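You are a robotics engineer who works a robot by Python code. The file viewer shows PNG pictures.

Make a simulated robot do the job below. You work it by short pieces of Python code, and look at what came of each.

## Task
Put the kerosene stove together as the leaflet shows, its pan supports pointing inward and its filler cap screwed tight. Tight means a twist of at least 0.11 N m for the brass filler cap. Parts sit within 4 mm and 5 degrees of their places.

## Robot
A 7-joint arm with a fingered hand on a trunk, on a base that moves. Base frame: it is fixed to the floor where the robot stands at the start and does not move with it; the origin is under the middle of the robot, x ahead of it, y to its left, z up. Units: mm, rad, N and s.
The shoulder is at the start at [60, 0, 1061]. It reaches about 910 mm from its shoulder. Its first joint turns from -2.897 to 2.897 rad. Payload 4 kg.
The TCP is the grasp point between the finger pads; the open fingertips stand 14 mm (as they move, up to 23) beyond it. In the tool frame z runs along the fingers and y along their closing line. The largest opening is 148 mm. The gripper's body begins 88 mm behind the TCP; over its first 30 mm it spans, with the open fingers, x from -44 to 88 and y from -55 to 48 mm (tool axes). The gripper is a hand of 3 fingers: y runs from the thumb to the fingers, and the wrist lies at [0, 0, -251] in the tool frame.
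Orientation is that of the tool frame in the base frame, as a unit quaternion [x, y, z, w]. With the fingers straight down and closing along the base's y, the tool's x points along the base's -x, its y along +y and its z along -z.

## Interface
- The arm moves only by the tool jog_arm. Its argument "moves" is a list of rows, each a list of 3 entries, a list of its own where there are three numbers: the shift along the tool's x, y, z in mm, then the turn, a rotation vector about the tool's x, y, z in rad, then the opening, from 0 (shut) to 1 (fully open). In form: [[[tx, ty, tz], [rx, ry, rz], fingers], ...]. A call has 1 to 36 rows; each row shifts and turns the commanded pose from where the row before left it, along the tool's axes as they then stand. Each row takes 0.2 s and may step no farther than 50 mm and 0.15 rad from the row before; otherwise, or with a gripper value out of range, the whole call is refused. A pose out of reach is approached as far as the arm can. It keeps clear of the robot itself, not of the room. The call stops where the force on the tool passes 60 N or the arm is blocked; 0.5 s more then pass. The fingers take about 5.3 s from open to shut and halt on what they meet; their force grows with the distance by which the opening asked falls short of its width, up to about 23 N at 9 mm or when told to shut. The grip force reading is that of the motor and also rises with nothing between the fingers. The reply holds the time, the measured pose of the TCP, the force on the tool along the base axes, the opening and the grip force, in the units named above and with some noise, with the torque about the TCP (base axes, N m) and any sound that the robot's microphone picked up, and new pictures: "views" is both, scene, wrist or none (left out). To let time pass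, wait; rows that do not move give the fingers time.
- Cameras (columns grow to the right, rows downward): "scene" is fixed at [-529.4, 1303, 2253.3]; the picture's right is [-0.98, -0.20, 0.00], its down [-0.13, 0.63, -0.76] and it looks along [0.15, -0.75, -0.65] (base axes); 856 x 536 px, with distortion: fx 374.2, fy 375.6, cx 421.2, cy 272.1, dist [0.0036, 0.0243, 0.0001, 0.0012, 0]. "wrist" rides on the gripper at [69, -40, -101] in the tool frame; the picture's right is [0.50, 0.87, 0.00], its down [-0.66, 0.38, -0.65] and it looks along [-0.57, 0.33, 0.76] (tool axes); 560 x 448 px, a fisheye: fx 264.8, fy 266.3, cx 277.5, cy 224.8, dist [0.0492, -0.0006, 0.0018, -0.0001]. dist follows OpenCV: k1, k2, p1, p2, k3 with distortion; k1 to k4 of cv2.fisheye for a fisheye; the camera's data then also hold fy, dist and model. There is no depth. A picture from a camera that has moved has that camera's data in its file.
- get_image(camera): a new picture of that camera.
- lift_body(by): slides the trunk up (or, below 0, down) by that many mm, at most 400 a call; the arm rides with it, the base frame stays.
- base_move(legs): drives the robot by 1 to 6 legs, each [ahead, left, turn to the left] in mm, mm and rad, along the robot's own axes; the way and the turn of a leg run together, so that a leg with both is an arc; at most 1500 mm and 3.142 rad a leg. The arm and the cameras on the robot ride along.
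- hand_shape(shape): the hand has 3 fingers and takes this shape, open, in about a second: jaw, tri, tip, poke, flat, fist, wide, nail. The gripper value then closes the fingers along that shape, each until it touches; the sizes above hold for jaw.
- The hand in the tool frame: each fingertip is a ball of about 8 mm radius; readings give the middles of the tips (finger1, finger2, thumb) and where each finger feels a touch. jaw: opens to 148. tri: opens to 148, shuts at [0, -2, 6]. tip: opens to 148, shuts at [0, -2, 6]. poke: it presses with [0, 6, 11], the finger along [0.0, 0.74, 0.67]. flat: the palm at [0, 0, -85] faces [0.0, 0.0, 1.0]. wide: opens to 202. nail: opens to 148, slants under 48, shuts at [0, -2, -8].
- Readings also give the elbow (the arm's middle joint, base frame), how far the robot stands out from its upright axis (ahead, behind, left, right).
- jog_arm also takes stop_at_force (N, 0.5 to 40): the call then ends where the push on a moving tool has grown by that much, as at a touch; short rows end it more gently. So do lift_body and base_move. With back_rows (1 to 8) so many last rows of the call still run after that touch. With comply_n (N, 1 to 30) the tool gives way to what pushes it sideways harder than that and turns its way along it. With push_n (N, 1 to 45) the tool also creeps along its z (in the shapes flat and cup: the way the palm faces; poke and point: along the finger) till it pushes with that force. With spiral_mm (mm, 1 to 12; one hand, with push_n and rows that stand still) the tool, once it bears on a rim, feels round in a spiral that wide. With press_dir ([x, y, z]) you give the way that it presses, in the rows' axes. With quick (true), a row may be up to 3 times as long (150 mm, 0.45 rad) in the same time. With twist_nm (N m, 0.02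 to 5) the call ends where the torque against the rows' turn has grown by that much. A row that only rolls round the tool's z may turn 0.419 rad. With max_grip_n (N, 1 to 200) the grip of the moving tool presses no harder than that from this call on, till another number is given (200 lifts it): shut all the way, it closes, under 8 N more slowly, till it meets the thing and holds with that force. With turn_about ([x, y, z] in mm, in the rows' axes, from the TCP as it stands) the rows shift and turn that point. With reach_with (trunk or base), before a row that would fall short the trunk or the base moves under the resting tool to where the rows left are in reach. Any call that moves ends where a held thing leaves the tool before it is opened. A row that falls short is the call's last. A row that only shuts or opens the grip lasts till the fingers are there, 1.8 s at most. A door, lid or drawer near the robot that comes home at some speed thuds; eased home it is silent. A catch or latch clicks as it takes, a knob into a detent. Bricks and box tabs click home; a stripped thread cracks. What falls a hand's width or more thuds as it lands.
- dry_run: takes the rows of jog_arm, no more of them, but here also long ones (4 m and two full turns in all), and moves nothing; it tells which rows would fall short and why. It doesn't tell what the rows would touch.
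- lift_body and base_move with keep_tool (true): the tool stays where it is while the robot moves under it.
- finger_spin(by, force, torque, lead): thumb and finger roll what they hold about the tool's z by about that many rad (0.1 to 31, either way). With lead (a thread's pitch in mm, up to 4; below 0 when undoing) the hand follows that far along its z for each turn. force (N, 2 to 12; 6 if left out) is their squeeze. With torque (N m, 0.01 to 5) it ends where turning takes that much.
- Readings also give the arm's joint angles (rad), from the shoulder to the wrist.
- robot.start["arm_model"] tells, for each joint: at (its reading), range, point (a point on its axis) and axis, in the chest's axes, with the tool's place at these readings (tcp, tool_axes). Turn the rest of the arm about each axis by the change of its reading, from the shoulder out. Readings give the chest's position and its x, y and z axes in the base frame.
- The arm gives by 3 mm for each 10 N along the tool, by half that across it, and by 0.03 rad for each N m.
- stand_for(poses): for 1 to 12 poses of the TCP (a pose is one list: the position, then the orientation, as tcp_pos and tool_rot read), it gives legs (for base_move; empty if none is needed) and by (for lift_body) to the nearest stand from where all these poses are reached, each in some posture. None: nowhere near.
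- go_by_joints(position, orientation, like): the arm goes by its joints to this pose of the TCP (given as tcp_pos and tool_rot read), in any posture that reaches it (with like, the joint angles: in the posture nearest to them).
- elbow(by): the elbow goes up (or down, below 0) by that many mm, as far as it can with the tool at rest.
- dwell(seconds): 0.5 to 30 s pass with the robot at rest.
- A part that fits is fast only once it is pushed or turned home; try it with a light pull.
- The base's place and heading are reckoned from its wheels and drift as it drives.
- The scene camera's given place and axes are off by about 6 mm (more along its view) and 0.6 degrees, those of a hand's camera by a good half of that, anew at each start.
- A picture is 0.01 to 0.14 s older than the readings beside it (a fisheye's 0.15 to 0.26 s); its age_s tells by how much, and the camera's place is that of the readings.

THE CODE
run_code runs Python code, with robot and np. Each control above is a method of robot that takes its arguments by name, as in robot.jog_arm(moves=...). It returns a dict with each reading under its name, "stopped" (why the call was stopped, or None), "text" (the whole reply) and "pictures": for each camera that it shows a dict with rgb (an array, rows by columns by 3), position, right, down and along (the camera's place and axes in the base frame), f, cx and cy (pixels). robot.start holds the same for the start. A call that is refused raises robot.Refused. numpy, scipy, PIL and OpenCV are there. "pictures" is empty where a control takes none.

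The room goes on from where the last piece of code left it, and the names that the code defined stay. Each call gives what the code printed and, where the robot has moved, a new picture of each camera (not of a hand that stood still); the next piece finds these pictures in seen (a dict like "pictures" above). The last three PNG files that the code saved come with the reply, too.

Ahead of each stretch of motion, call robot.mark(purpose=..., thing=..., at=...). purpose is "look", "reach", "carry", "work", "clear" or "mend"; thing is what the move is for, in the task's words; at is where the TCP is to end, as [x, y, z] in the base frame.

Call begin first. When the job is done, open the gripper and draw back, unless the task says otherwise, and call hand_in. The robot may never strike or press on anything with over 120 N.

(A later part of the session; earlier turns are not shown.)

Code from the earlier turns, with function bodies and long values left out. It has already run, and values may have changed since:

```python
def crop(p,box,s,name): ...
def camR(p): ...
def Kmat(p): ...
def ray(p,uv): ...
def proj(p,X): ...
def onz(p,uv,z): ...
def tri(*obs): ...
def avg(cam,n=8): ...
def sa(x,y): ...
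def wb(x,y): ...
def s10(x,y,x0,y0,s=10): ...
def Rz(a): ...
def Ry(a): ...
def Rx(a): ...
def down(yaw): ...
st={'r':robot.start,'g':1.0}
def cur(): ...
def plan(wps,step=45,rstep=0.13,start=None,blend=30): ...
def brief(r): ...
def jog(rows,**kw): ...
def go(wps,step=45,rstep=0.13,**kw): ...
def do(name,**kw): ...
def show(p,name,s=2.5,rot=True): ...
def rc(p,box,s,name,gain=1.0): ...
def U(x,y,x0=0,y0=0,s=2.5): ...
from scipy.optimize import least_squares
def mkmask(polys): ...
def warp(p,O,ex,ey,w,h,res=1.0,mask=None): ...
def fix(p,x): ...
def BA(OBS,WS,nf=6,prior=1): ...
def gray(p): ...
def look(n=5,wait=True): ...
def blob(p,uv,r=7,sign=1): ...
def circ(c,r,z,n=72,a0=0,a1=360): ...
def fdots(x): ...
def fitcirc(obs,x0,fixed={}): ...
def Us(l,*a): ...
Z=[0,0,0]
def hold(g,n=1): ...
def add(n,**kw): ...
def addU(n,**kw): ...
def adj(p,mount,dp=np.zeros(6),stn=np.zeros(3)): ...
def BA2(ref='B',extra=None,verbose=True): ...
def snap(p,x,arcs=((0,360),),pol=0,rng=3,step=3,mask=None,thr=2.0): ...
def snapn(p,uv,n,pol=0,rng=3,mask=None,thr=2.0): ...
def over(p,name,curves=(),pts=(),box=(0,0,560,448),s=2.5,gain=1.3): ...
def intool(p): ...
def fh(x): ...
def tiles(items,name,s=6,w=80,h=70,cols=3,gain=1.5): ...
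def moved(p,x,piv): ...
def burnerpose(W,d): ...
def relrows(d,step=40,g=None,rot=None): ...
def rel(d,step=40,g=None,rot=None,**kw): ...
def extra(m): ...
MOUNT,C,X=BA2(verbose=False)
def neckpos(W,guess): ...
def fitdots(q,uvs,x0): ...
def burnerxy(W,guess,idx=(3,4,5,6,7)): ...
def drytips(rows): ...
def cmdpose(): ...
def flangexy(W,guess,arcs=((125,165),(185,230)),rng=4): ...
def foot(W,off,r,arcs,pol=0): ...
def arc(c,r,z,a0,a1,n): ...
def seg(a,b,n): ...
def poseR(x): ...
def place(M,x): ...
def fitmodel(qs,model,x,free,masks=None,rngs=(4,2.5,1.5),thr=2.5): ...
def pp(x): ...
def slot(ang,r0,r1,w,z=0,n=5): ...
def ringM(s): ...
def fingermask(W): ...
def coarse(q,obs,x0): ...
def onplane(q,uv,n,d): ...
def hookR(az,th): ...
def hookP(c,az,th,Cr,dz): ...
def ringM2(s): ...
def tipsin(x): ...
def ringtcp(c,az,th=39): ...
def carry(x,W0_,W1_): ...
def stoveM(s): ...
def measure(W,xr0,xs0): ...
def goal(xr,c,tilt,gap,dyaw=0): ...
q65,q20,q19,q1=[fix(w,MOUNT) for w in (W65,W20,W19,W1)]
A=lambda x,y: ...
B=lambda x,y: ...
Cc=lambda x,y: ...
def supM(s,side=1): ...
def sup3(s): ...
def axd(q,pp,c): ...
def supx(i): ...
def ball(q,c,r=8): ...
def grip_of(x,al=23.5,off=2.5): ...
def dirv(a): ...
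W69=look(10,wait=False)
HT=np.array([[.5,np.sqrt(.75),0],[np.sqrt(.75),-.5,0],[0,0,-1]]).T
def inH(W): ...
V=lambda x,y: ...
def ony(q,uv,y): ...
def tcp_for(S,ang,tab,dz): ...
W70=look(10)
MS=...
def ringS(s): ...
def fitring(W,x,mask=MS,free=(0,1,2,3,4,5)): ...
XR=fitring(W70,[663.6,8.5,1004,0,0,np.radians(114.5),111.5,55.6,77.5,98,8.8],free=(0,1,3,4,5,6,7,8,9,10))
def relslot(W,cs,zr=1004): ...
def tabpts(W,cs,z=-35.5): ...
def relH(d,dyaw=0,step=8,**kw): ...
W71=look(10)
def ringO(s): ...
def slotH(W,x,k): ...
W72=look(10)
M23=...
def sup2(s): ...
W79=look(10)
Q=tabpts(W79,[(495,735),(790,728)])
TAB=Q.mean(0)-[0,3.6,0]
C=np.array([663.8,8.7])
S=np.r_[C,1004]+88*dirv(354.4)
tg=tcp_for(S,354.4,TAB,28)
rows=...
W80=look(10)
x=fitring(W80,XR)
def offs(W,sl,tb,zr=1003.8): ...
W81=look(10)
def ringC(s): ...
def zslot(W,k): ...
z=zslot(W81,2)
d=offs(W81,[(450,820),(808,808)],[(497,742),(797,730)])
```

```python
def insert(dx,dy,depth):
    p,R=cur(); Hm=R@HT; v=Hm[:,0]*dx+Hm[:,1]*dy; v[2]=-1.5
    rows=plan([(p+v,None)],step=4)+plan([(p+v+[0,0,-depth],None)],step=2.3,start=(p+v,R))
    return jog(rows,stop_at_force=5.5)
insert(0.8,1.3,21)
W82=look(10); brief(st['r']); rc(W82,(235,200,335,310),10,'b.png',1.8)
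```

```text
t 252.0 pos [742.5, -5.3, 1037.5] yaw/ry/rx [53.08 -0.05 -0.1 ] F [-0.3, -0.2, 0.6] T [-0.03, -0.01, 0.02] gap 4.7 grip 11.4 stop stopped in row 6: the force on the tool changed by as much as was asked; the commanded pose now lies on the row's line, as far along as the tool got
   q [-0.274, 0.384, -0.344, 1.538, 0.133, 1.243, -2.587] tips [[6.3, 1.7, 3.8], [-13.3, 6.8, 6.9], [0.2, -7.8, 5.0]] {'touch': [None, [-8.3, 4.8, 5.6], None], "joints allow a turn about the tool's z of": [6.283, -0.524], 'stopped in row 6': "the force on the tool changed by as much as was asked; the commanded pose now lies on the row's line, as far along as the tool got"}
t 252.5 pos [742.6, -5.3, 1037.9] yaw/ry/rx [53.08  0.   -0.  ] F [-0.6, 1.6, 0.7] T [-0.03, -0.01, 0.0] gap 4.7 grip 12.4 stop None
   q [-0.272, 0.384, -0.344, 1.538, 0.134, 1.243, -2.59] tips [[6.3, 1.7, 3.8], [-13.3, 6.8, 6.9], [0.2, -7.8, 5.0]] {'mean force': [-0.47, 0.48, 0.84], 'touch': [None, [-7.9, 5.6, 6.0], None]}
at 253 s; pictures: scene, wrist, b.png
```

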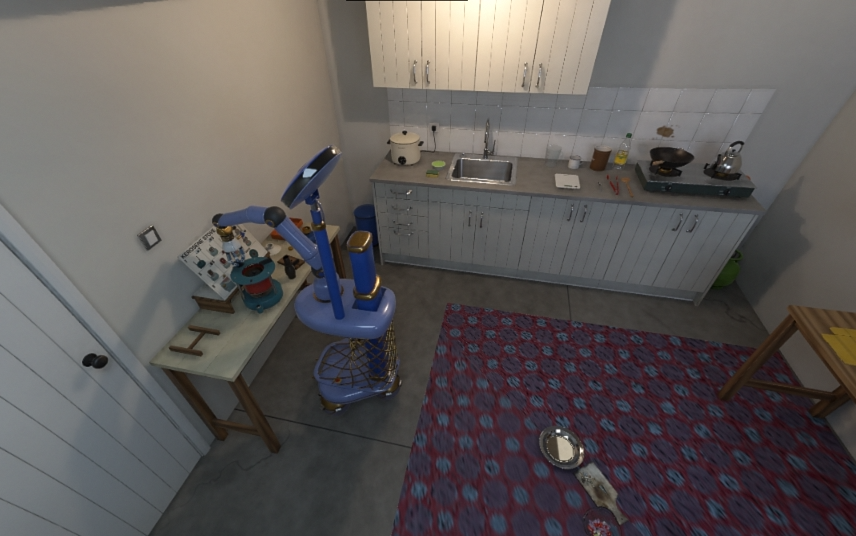

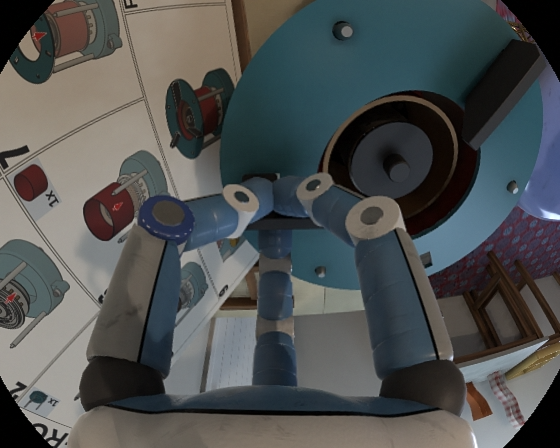

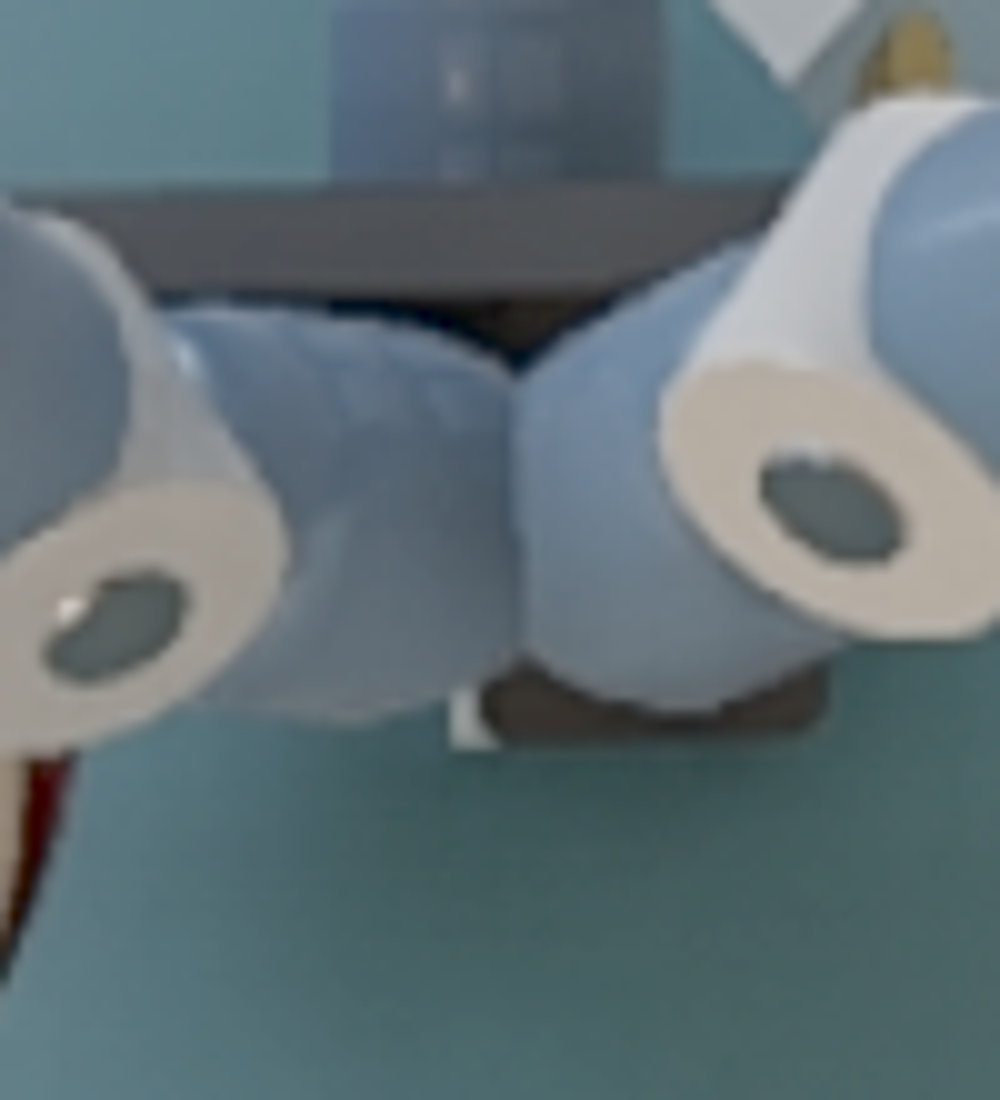

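```python
relH([1.8,-1.2,0.6],0,step=1.3)
W83=look(10); brief(st['r']); rc(W83,(235,200,335,310),10,'b.png',1.8)
```

```text
t 253.4 pos [741.2, -4.1, 1036.8] yaw/ry/rx [53.08 -0.05 -0.1 ] F [-0.7, -0.3, -1.6] T [0.0, 0.01, 0.01] gap 4.7 grip 11.8 stop None
   q [-0.278, 0.379, -0.342, 1.546, 0.131, 1.237, -2.585] tips [[6.3, 1.7, 3.8], [-13.3, 6.8, 6.9], [0.2, -7.8, 5.0]] {'touch': [None, [-7.6, 5.0, 6.0], None], "joints allow a turn about the tool's z of": [6.283, -0.524]}
t 253.9 pos [741.3, -4.0, 1037.2] yaw/ry/rx [53.08 -0.05 -0.1 ] F [0.6, 0.1, -1.9] T [-0.02, -0.04, 0.0] gap 4.7 grip 12.2 stop None
   q [-0.278, 0.379, -0.342, 1.545, 0.131, 1.239, -2.585] tips [[6.3, 1.7, 3.8], [-13.3, 6.8, 6.9], [0.2, -7.8, 5.0]] {'mean force': [0.11, 0.19, -1.07], 'touch': [None, [-7.9, 4.3, 6.0], None]}
at 254 s; pictures: scene, wrist, b.png
```

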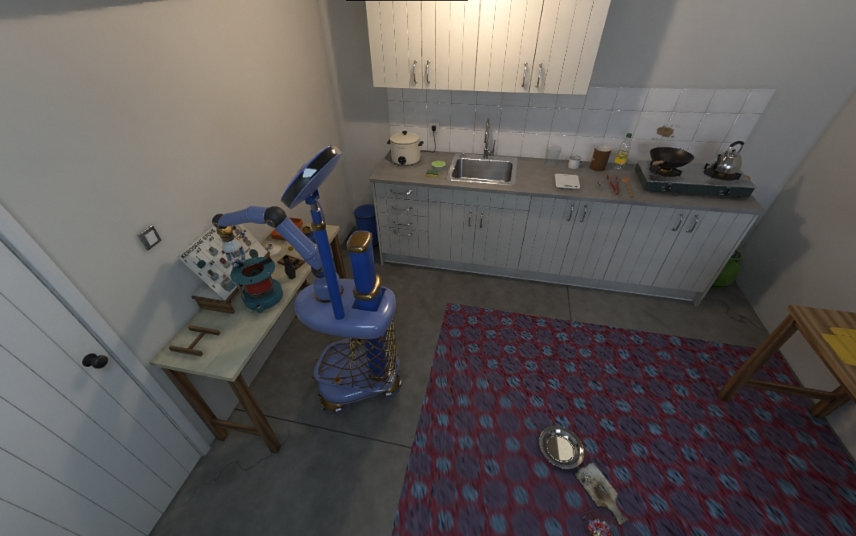

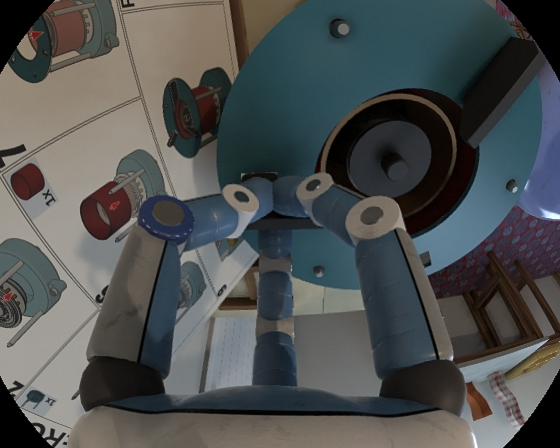

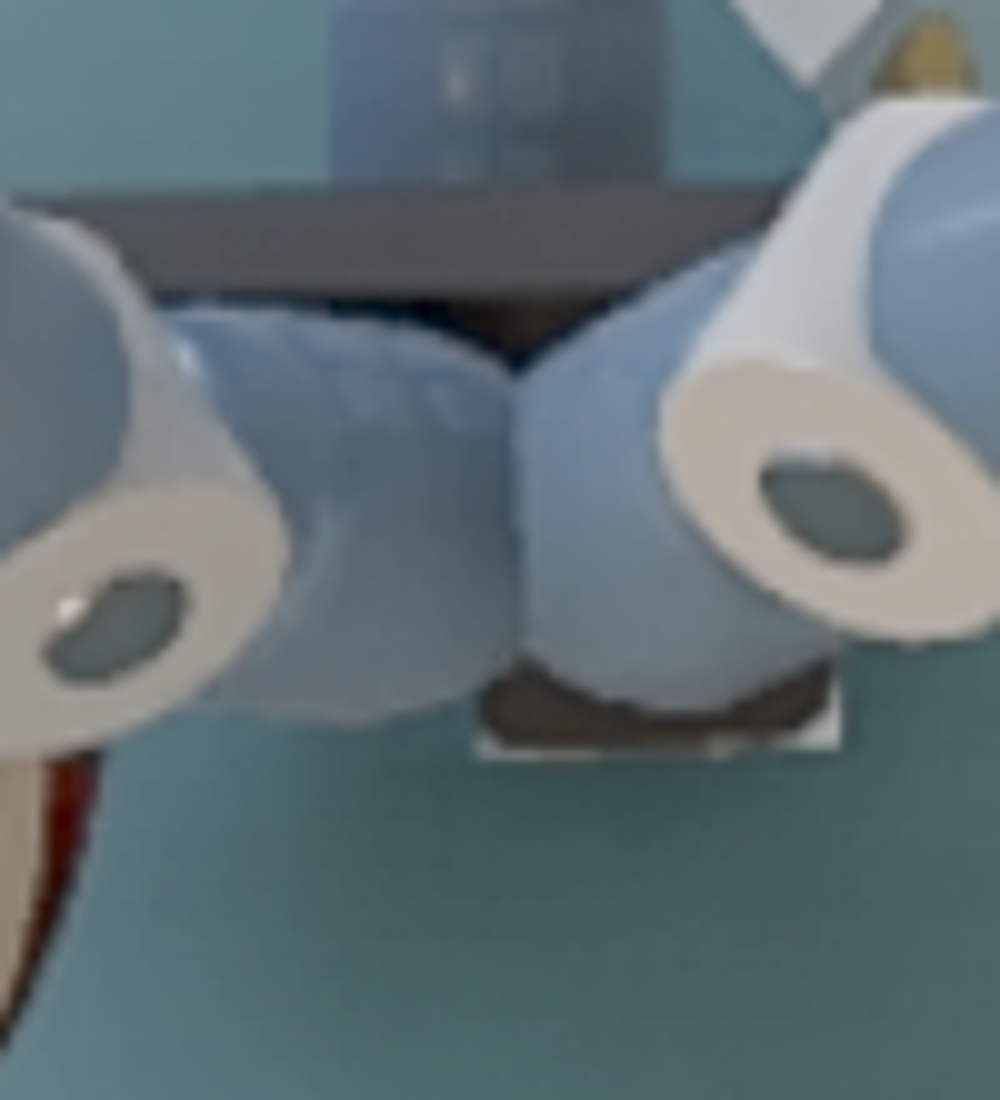

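```python
relH([0.3,0,-16],0,step=2.3,stop_at_force=5.5)
W84=look(8); brief(st['r']); rc(W84,(235,200,335,310),10,'b.png',1.8)
```

```text
t 255.9 pos [742.3, -4.8, 1027.4] yaw/ry/rx [53.08  0.   -0.  ] F [0.3, -0.2, 1.4] T [-0.02, 0.01, 0.02] gap 4.7 grip 11.4 stop stopped in row 7: the force on the tool changed by as much as was asked; the commanded pose now lies on the row's line, as far along as the tool got
   q [-0.272, 0.386, -0.337, 1.566, 0.133, 1.211, -2.587] tips [[6.3, 1.7, 3.8], [-13.3, 6.8, 6.9], [0.2, -7.8, 5.0]] {'touch': [None, [-8.5, 4.2, 5.5], None], "joints allow a turn about the tool's z of": [6.283, -0.524], 'stopped in row 7': "the force on the tool changed by as much as was asked; the commanded pose now lies on the row's line, as far along as the tool got"}
t 256.4 pos [742.3, -4.9, 1027.5] yaw/ry/rx [53.08 -0.05 -0.1 ] F [0.0, -0.2, 0.6] T [0.01, -0.02, 0.01] gap 4.6 grip 11.7 stop None
   q [-0.272, 0.386, -0.337, 1.566, 0.133, 1.211, -2.587] tips [[6.3, 1.7, 3.8], [-13.3, 6.8, 6.9], [0.2, -7.8, 5.0]] {'mean force': [-0.01, 0.22, 0.61], 'touch': [None, [-6.9, 3.8, 6.3], None]}
at 256 s; pictures: scene, wrist, b.png
```

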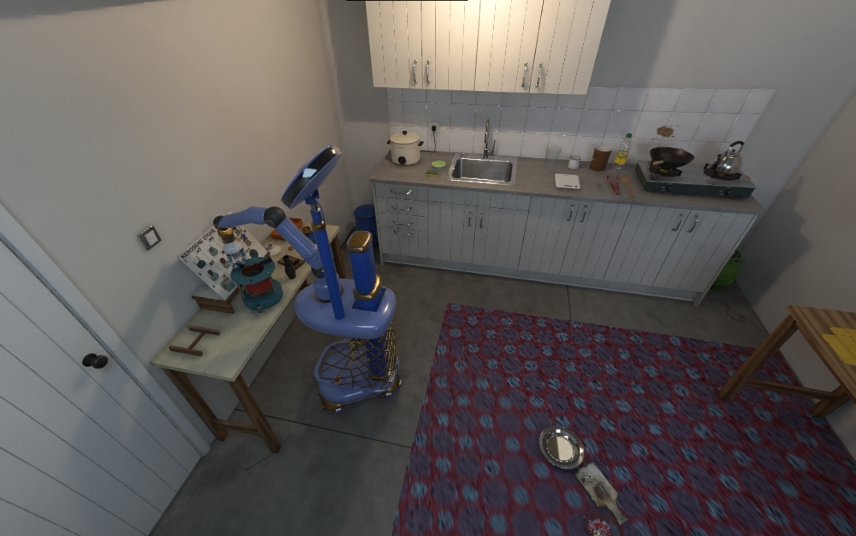

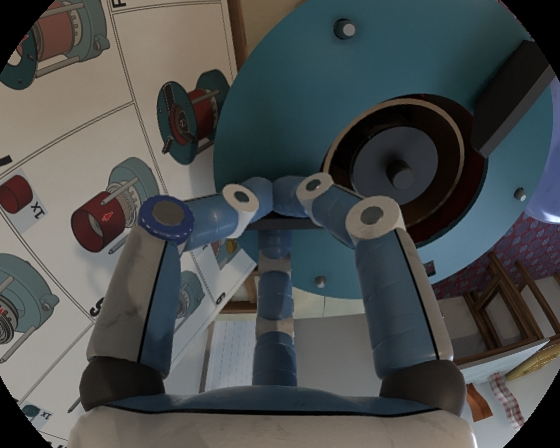

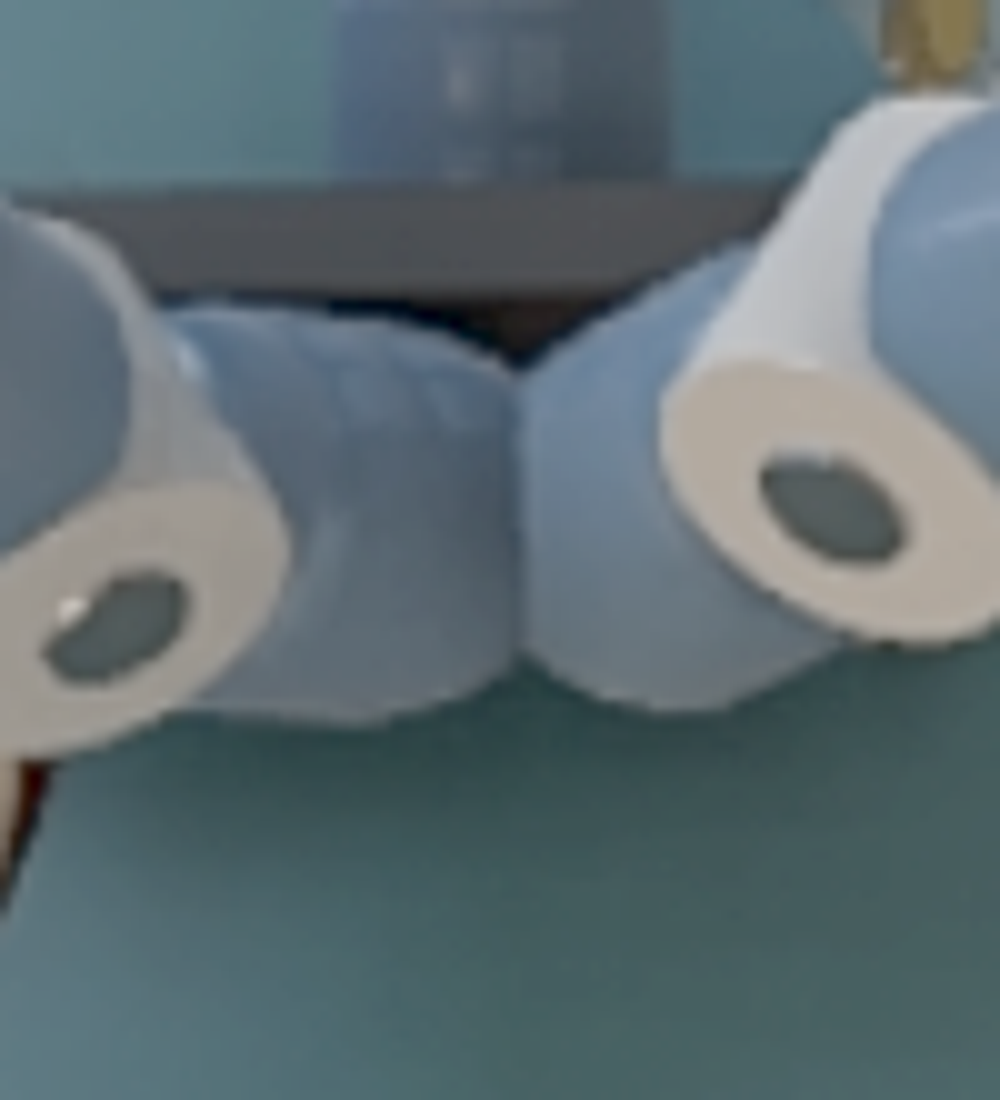

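```python
p,R=cur(); robot.mark(purpose='clear',thing='pan support 2',at=(p+[0,0,42]).round(0).tolist())
jog(hold(0.23,1))
W85=look(8); rc(W85,(170,170,390,330),5,'a.png',1.8)
rel([0,0,42],step=15)
W86=look(8); show(W86,'b.png')
```

```text
t 257.9 pos [742.4, -4.8, 1027.1] yaw/ry/rx [53.08 -0.05 -0.1 ] F [-0.3, 1.3, -0.5] T [0.0, 0.0, -0.02] gap 33.5 grip 0.1 stop None
   q [-0.272, 0.387, -0.337, 1.566, 0.133, 1.211, -2.587] tips [[22.0, 12.3, 6.1], [-22.3, 12.6, 6.0], [-0.4, -25.1, 5.9]] {'mean force': [0.0, -0.14, 0.23], "joints allow a turn about the tool's z of": [6.283, -0.524]}
t 259.5 pos [741.5, -6.7, 1069.3] yaw/ry/rx [53.08 -0.05 -0.1 ] F [0.0, -0.1, -0.5] T [0.0, -0.02, 0.02] gap 33.2 grip 0.1 stop None
   q [-0.264, 0.36, -0.332, 1.473, 0.119, 1.328, -2.576] tips [[22.0, 12.3, 6.1], [-21.5, 12.5, 6.7], [-0.4, -25.1, 5.9]] {"joints allow a turn about the tool's z of": [6.283, -0.524]}
at 260 s; pictures: scene, wrist, a.png, b.png
```

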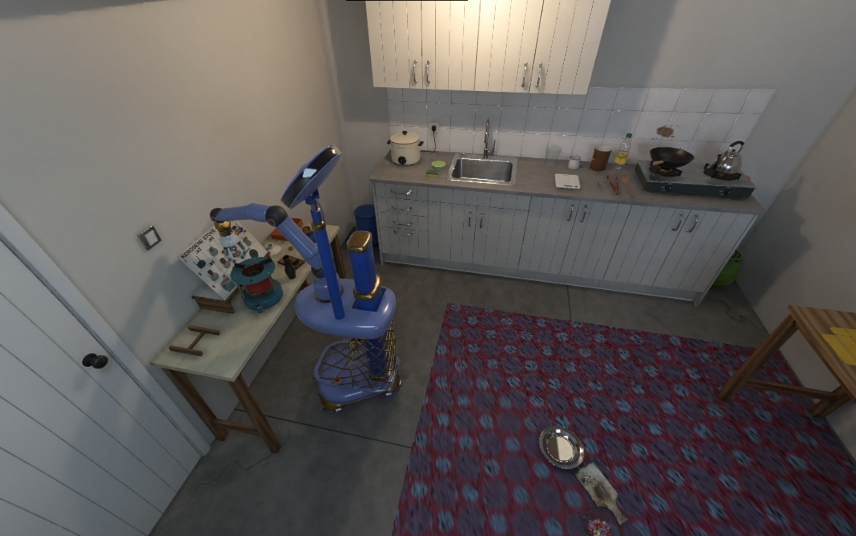

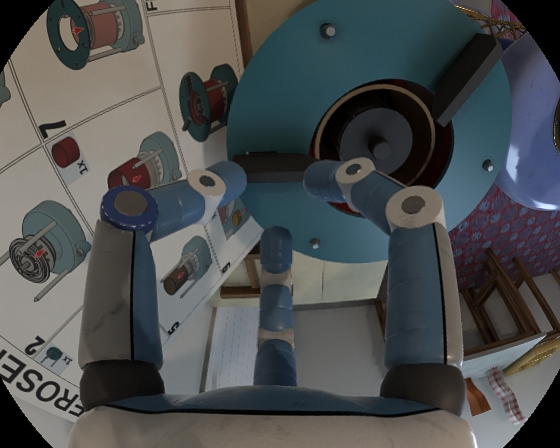

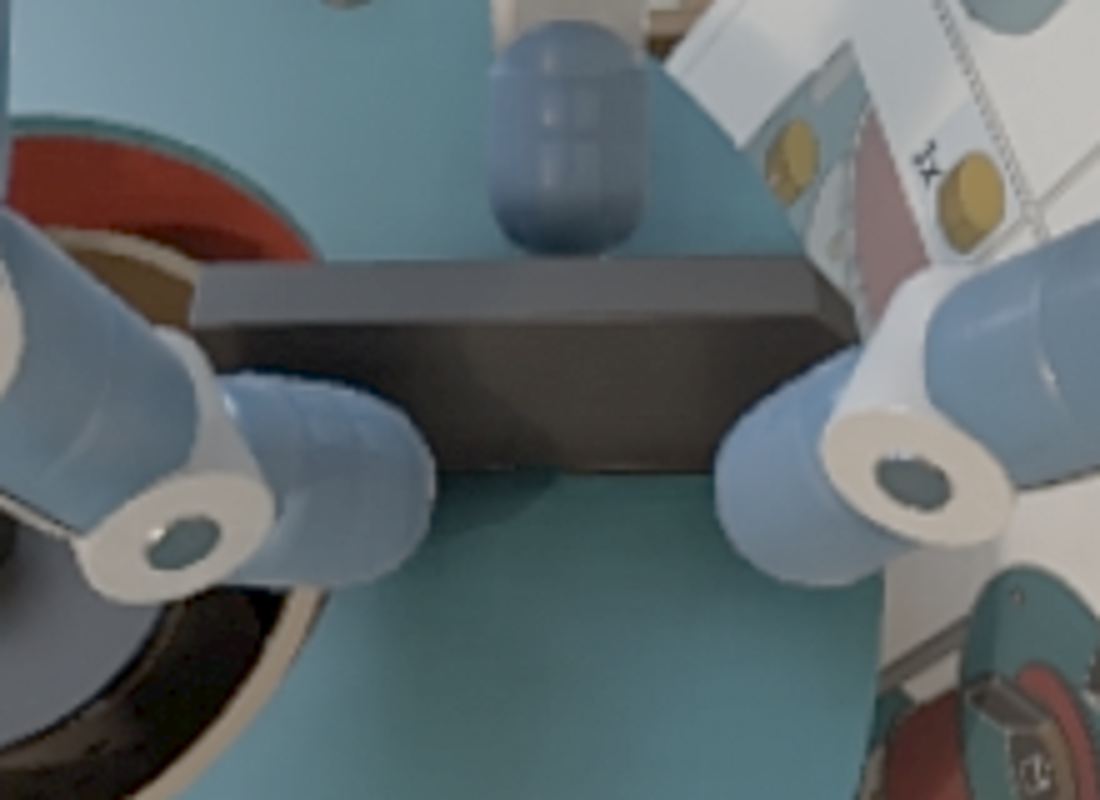

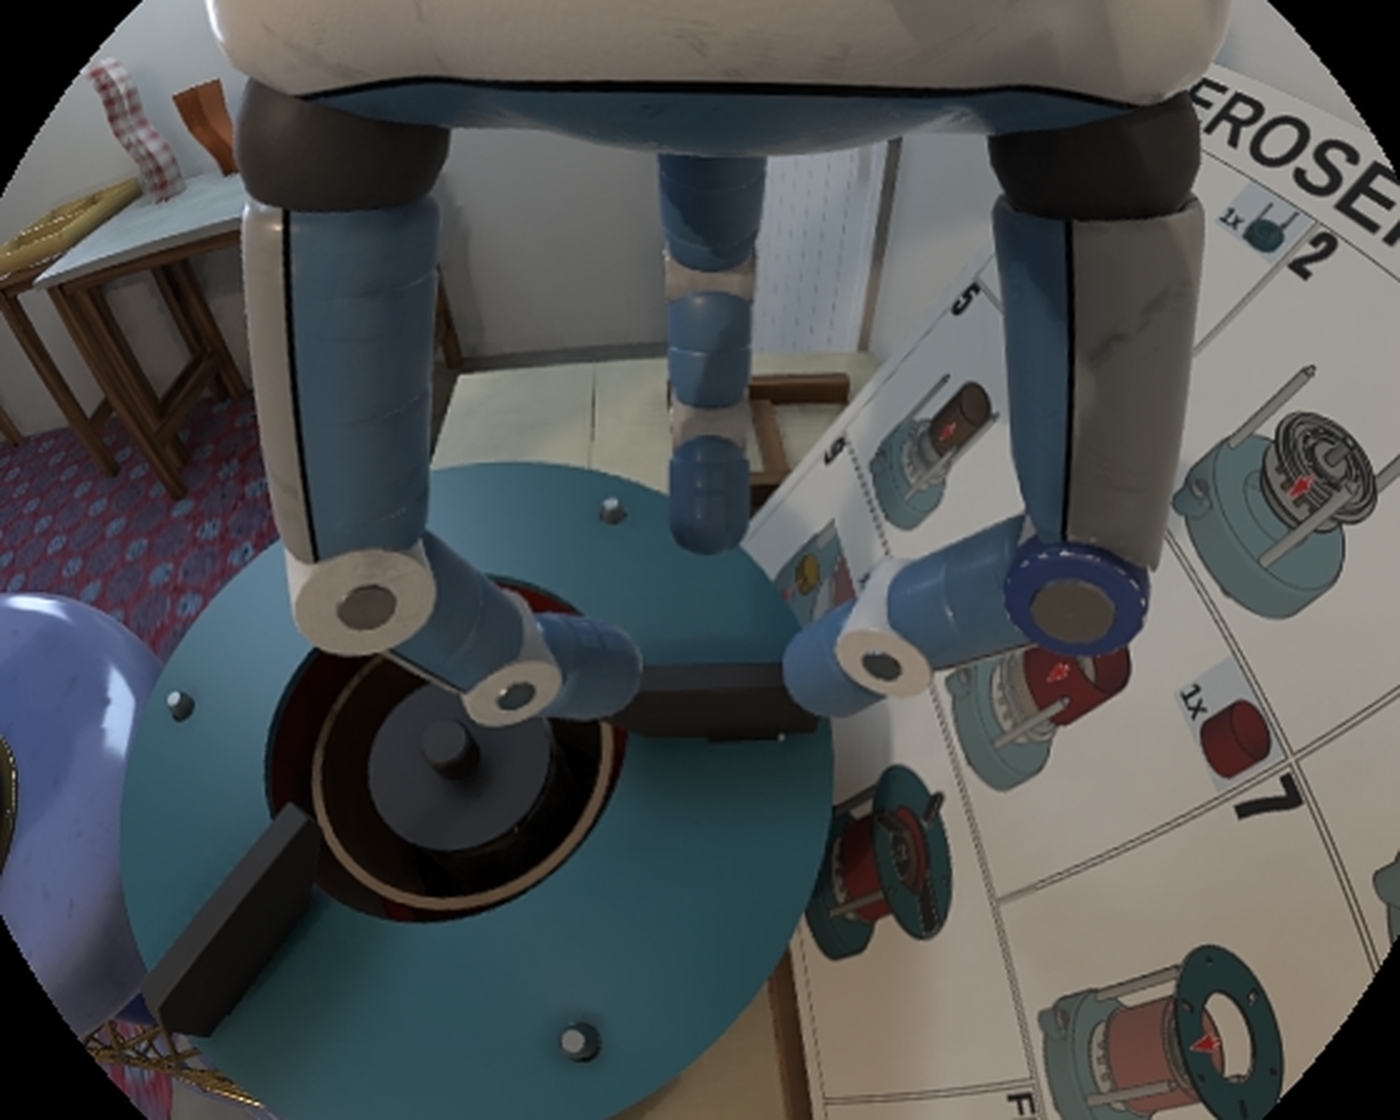

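```python
q70=fix(W70,MOUNT)
obs=[(q1,[U(x,y,250,300,7) for x,y in [(423,380),(460,318),(515,298),(580,325),(612,380),(580,440),(520,458),(455,435)]]),
     (q65,[U(*p) for p in [(5,805),(25,820),(36,870),(33,915),(23,950)]]),
     (q70,[U(*p) for p in [(963,650),(975,676),(1000,685),(1028,676),(1039,655)]])]
def f(v): return np.concatenate([np.hypot(*(onz(q,np.array(P),v[2])[:,:2]-v[:2]).T)-v[3] for q,P in obs])
r=least_squares(f,[590,-188,949,20]); print(r.x.round(1),np.abs(r.fun).max().round(1)); vc=r.x[:2]
axd(q65,[(150,872),(190,868),(230,880),(300,900),(360,915)],vc)
axd(q70,[(916,690),(880,760),(988,765),(1012,725)],vc)
over(q1,'a.png',[circ(vc,r.x[3],r.x[2]),circ(vc,26,905),circ(vc,31,850)],[],(250,300,400,448),7,2.0)
```

```text
[ 594.3 -184.6  950.3   17.6] 4.0
(150, 872) r 17.2 z 915.0
(190, 868) r 21.2 z 907.0
(230, 880) r 22.7 z 895.0
(300, 900) r 25.6 z 870.0
(360, 915) r 28.8 z 842.0
(916, 690) r 20.4 z 894.0
(880, 760) r 19.3 z 811.0
(988, 765) r 30.0 z 878.0
(1012, 725) r 26.4 z 915.0
at 260 s; pictures: a.png
```

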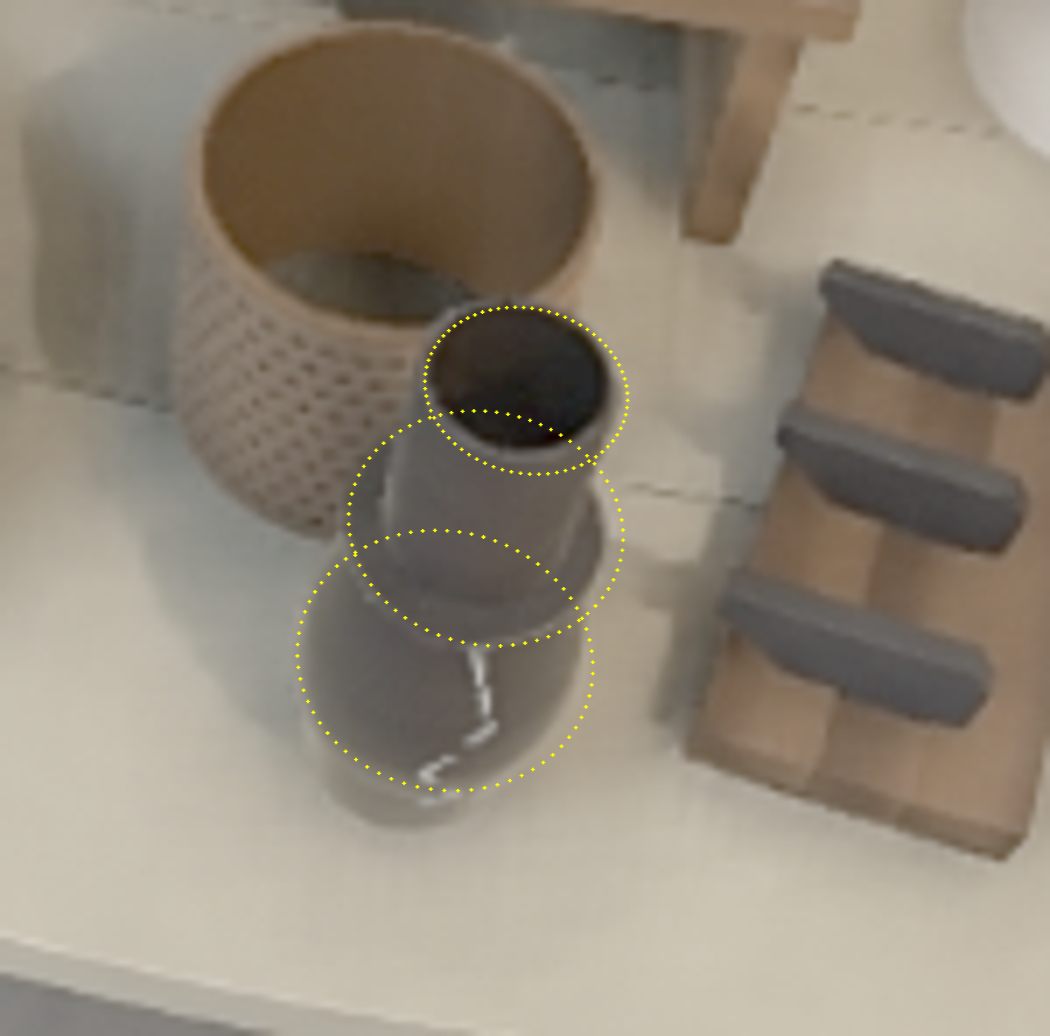

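```python
xx=supx(0); xx[2]=818.6
gp,gy=grip_of(xx,al=23.5,off=4.4); print(gp,gy)
robot.mark(purpose='reach',thing='pan support 3',at=gp.round(1).tolist())
go([((700,-150,1066),down(15)),((645,-268,1015),down(-28)),((611,-295,950),down(gy)),(gp+[0,-1,55],down(gy)),(gp+[0,0,25],down(gy))],step=32)
W87=look(8); brief(st['r']); q87=fix(W87,MOUNT)
x87,e,P=fitmodel(q87,supM,xx,[0,1,5],M23); print(x87[:3].round(2),np.degrees(x87[5]),e, xx[:3])
over(q87,'a.png',[place(supM(x87[6:]),x87)[0]],gain=1.6)
```

```text
[ 603.362 -289.507  839.9  ] -46.06741271308201
t 263.8 pos [605.2, -287.0, 864.6] yaw/ry/rx [-46.26   0.11   0.04] F [0.1, 0.7, -0.4] T [-0.01, 0.01, 0.04] gap 33.2 grip 0.0 stop None
   q [0.175, 0.595, -0.649, 1.929, 0.499, 0.785, -1.868] tips [[22.0, 12.3, 6.1], [-21.5, 12.5, 6.7], [-0.4, -25.1, 5.9]] {"joints allow a turn about the tool's z of": [5.411, -2.443]}
t 264.3 pos [605.1, -286.9, 864.3] yaw/ry/rx [-46.26   0.    -0.  ] F [-0.8, -0.3, -0.7] T [0.01, 0.02, -0.01] gap 33.2 grip 0.1 stop None
   q [0.175, 0.593, -0.649, 1.93, 0.501, 0.782, -1.868] tips [[22.0, 12.3, 6.1], [-21.5, 12.5, 6.7], [-0.4, -25.1, 5.9]] {'mean force': [0.23, 0.32, -0.05]}
[ 591.3  -341.38  818.6 ] 73.91229355975004 0.0345780830033805 [ 601.086 -313.307  818.6  ]
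at 264 s; pictures: scene, wrist, a.png
```

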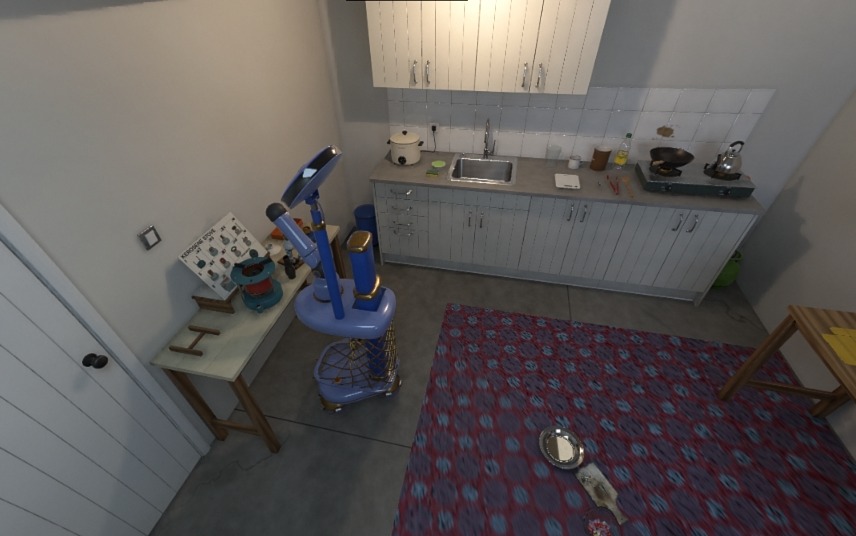

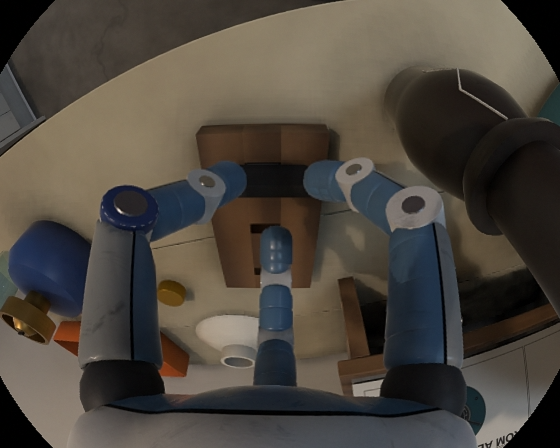

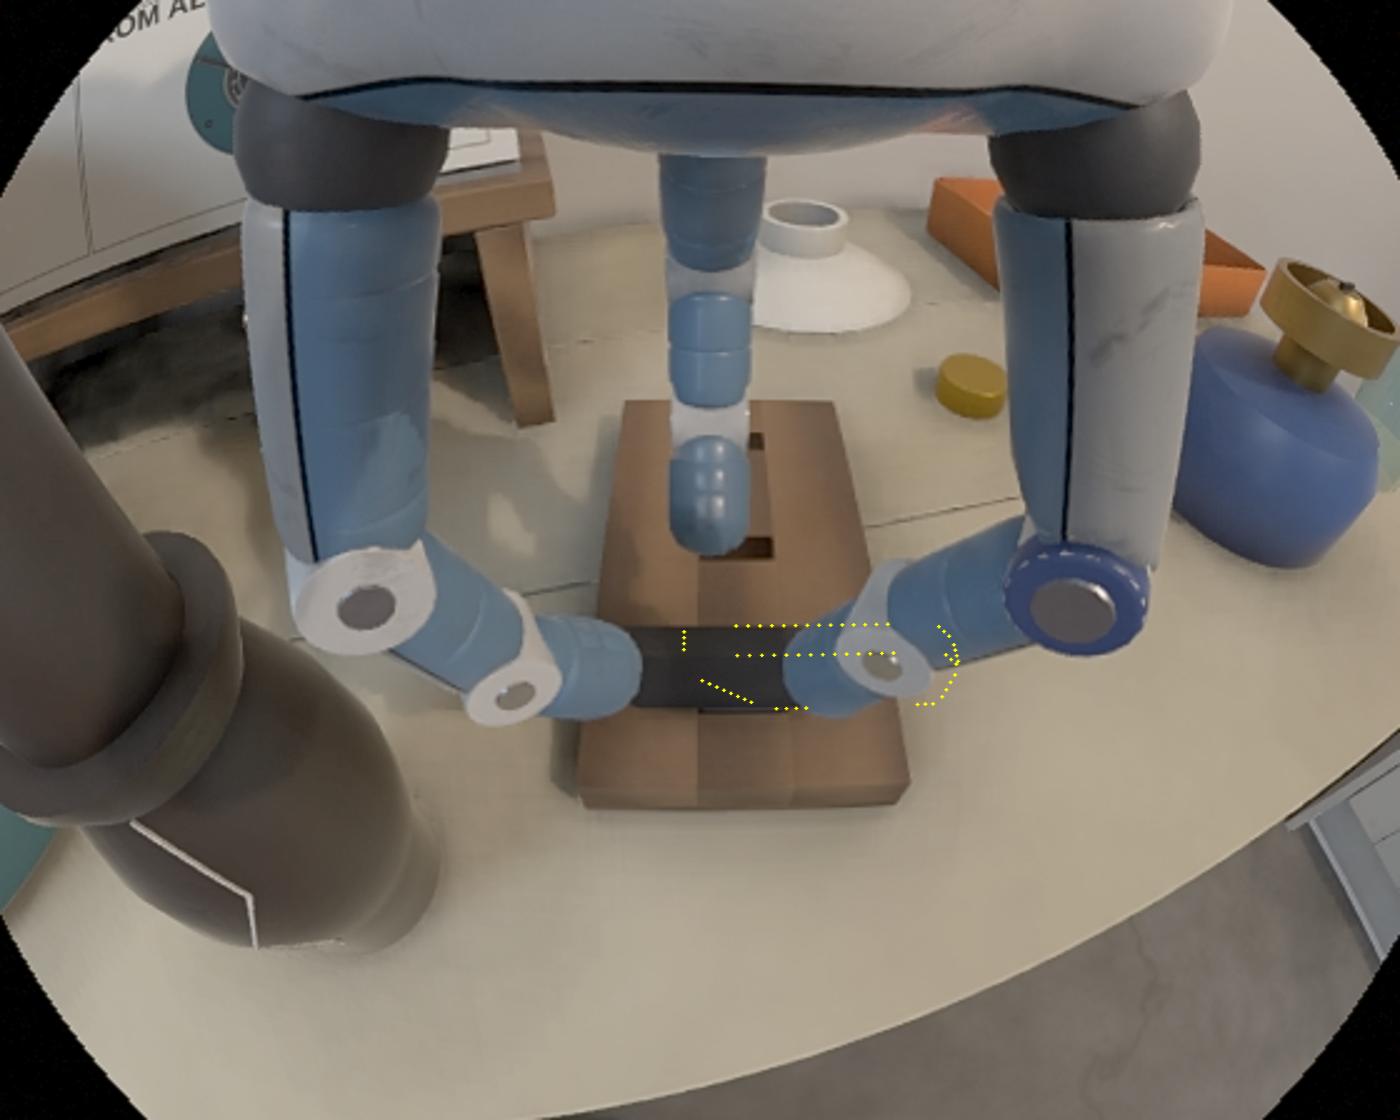

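```python
a=poseR(x87).T@(onz(q87,U(698,713),818.6)-x87[:3]); print(a)
xx=x87.copy(); xx[:3]+=poseR(x87)@[a[0]-30.5,0,0]; print(xx[:3])
gp,gy=grip_of(xx,al=25.5,off=4.6); print(gp,gy)
p,R=cur(); R1=down(gy)
rows=plan([(gp+[0,0,0.5],R1)],step=8)
jog(rows,stop_at_force=6); stp=st['r']['stopped']
W88=look(8); q88=fix(W88,MOUNT)
x,e,P=fitmodel(q88,supM,xx,[0,1,5],M23); t,R=W88['tcp']; oH=HT.T@R.T@(x[:3]-t); print(oH,np.degrees(x[5]),e)
over(q88,'a.png',[place(supM(x[6:]),x)[0]],[],(170,170,390,330),5,1.8)
if stp is None and abs(oH[0]+25)<4 and abs(oH[1]+4.4)<2.2:
    jog(hold(0.0,2),max_grip_n=12)
    if st['r']['finger_gap']>2.5:
        robot.mark(purpose='carry',thing='pan support 3',at=(np.r_[C,1027]+82*dirv(114.5)).round(0).tolist())
        rel([0,0,45],step=8,stop_at_force=8)
    W89=look(10); brief(st['r']); rc(W89,(235,200,335,310),10,'b.png',2.0)
```

```text
[61.196  5.03   0.   ]
[ 599.805 -311.89   818.6  ]
[ 602.451 -286.114  839.9  ] -46.08770644024996
t 265.7 pos [600.4, -286.8, 840.1] yaw/ry/rx [-45.8   -0.11  -0.04] F [-0.2, 0.2, -0.1] T [-0.02, -0.01, -0.03] gap 33.2 grip 0.1 stop None
   q [0.211, 0.632, -0.606, 1.951, 0.534, 0.721, -1.909] tips [[22.0, 12.3, 6.1], [-21.5, 12.5, 6.7], [-0.4, -25.1, 5.9]] {"joints allow a turn about the tool's z of": [5.411, -2.443]}
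[-24.63   -7.013 -21.62 ] 74.23861535831057 0.19900510552203426
at 266 s; pictures: scene, wrist, a.png
```

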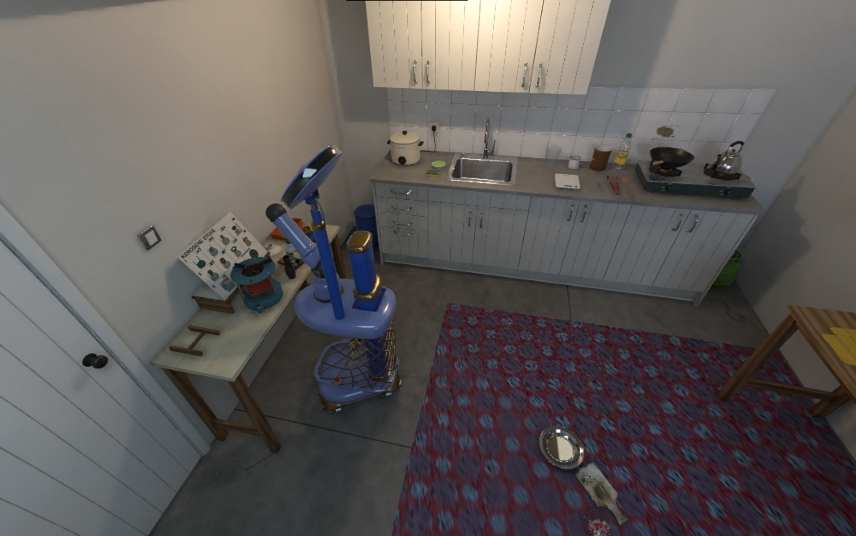

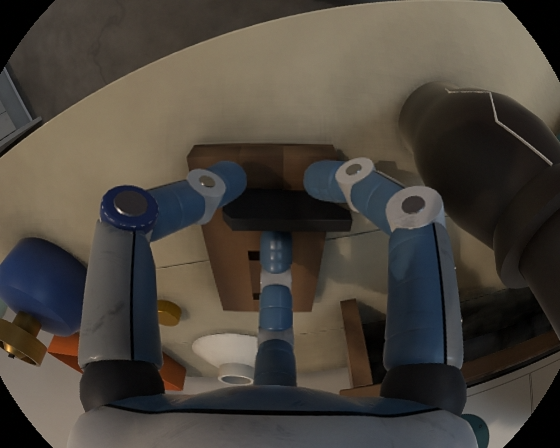

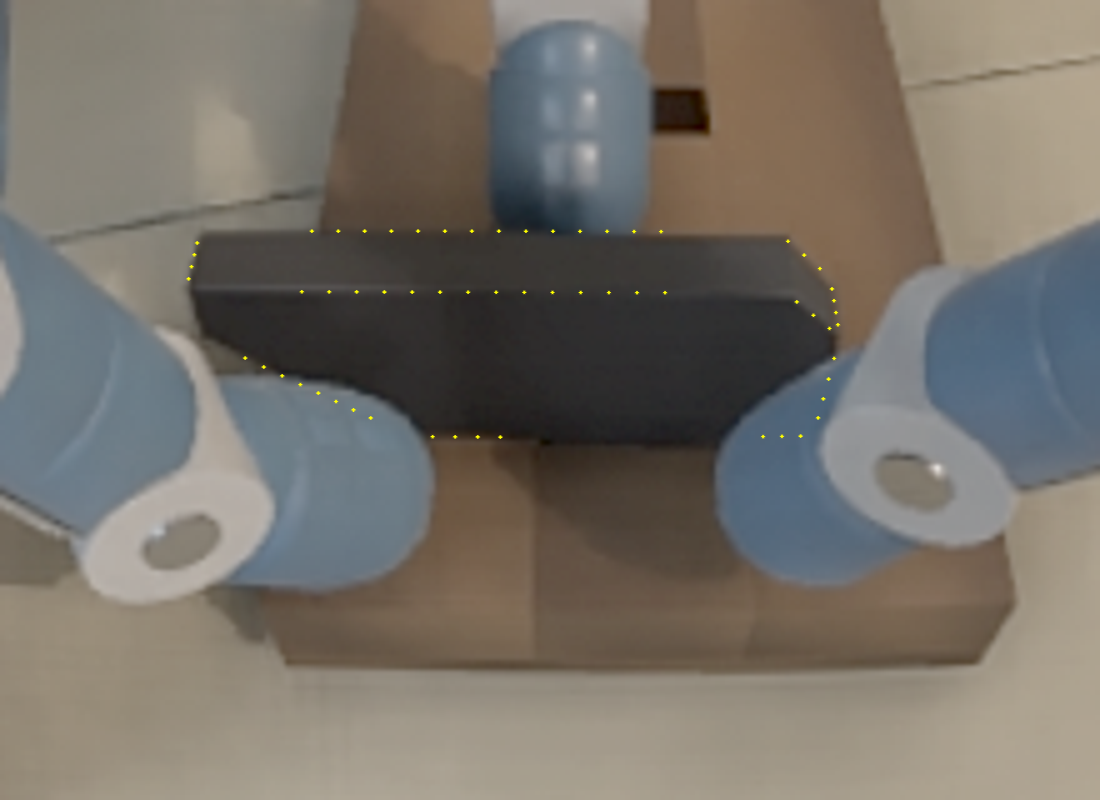

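```python
jog([[(HT@[0,-2.0,0]).tolist(),Z,0.0]]+hold(0.0,2),max_grip_n=12)
if st['r']['finger_gap']>2.5:
    robot.mark(purpose='carry',thing='pan support 3',at=(np.r_[C,1027]+82*dirv(114.5)).round(0).tolist())
    rel([0,0,45],step=8,stop_at_force=8)
W89=look(10); brief(st['r']); rc(W89,(235,200,335,310),10,'b.png',2.0)
```

```text
t 267.2 pos [602.4, -287.1, 839.8] yaw/ry/rx [-45.8   -0.11  -0.04] F [0.1, 0.2, 0.4] T [-0.04, 0.0, -0.02] gap 10.3 grip 0.0 stop None
   q [0.209, 0.634, -0.604, 1.946, 0.534, 0.723, -1.906] tips [[12.7, 7.2, 6.2], [-14.1, 7.9, 5.7], [0.1, -12.5, 6.5]] {'mean force': [-0.06, -0.32, 0.05], 'touch': [None, [-8.1, 3.8, 6.9], [-6.0, -9.3, 6.5]], "joints allow a turn about the tool's z of": [5.411, -2.443]}
t 269.3 pos [603.2, -286.3, 885.5] yaw/ry/rx [-45.8   -0.17  -0.19] F [0.3, -0.2, -0.9] T [-0.01, 0.0, -0.03] gap 5.8 grip 11.9 stop None
   q [0.141, 0.553, -0.691, 1.925, 0.471, 0.829, -1.857] tips [[5.6, 2.1, 5.7], [-8.7, 5.0, 4.2], [-0.6, -7.7, 4.2]] {'touch': [[2.4, 0.6, 9.7], [-5.0, 7.9, 12.2], None], "joints allow a turn about the tool's z of": [5.411, -2.443]}
t 269.8 pos [603.2, -286.4, 885.1] yaw/ry/rx [-45.8   -0.11  -0.04] F [0.2, -0.3, -0.7] T [-0.02, 0.0, -0.01] gap 5.8 grip 12.5 stop None
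   q [0.141, 0.553, -0.691, 1.925, 0.471, 0.829, -1.857] tips [[5.6, 2.1, 5.7], [-8.7, 5.0, 4.2], [-0.6, -7.7, 4.2]] {'mean force': [-0.15, 0.25, -0.71], 'touch': [[1.8, 1.2, 9.8], [-5.0, 7.6, 11.5], None]}
at 270 s; pictures: scene, wrist, b.png
```

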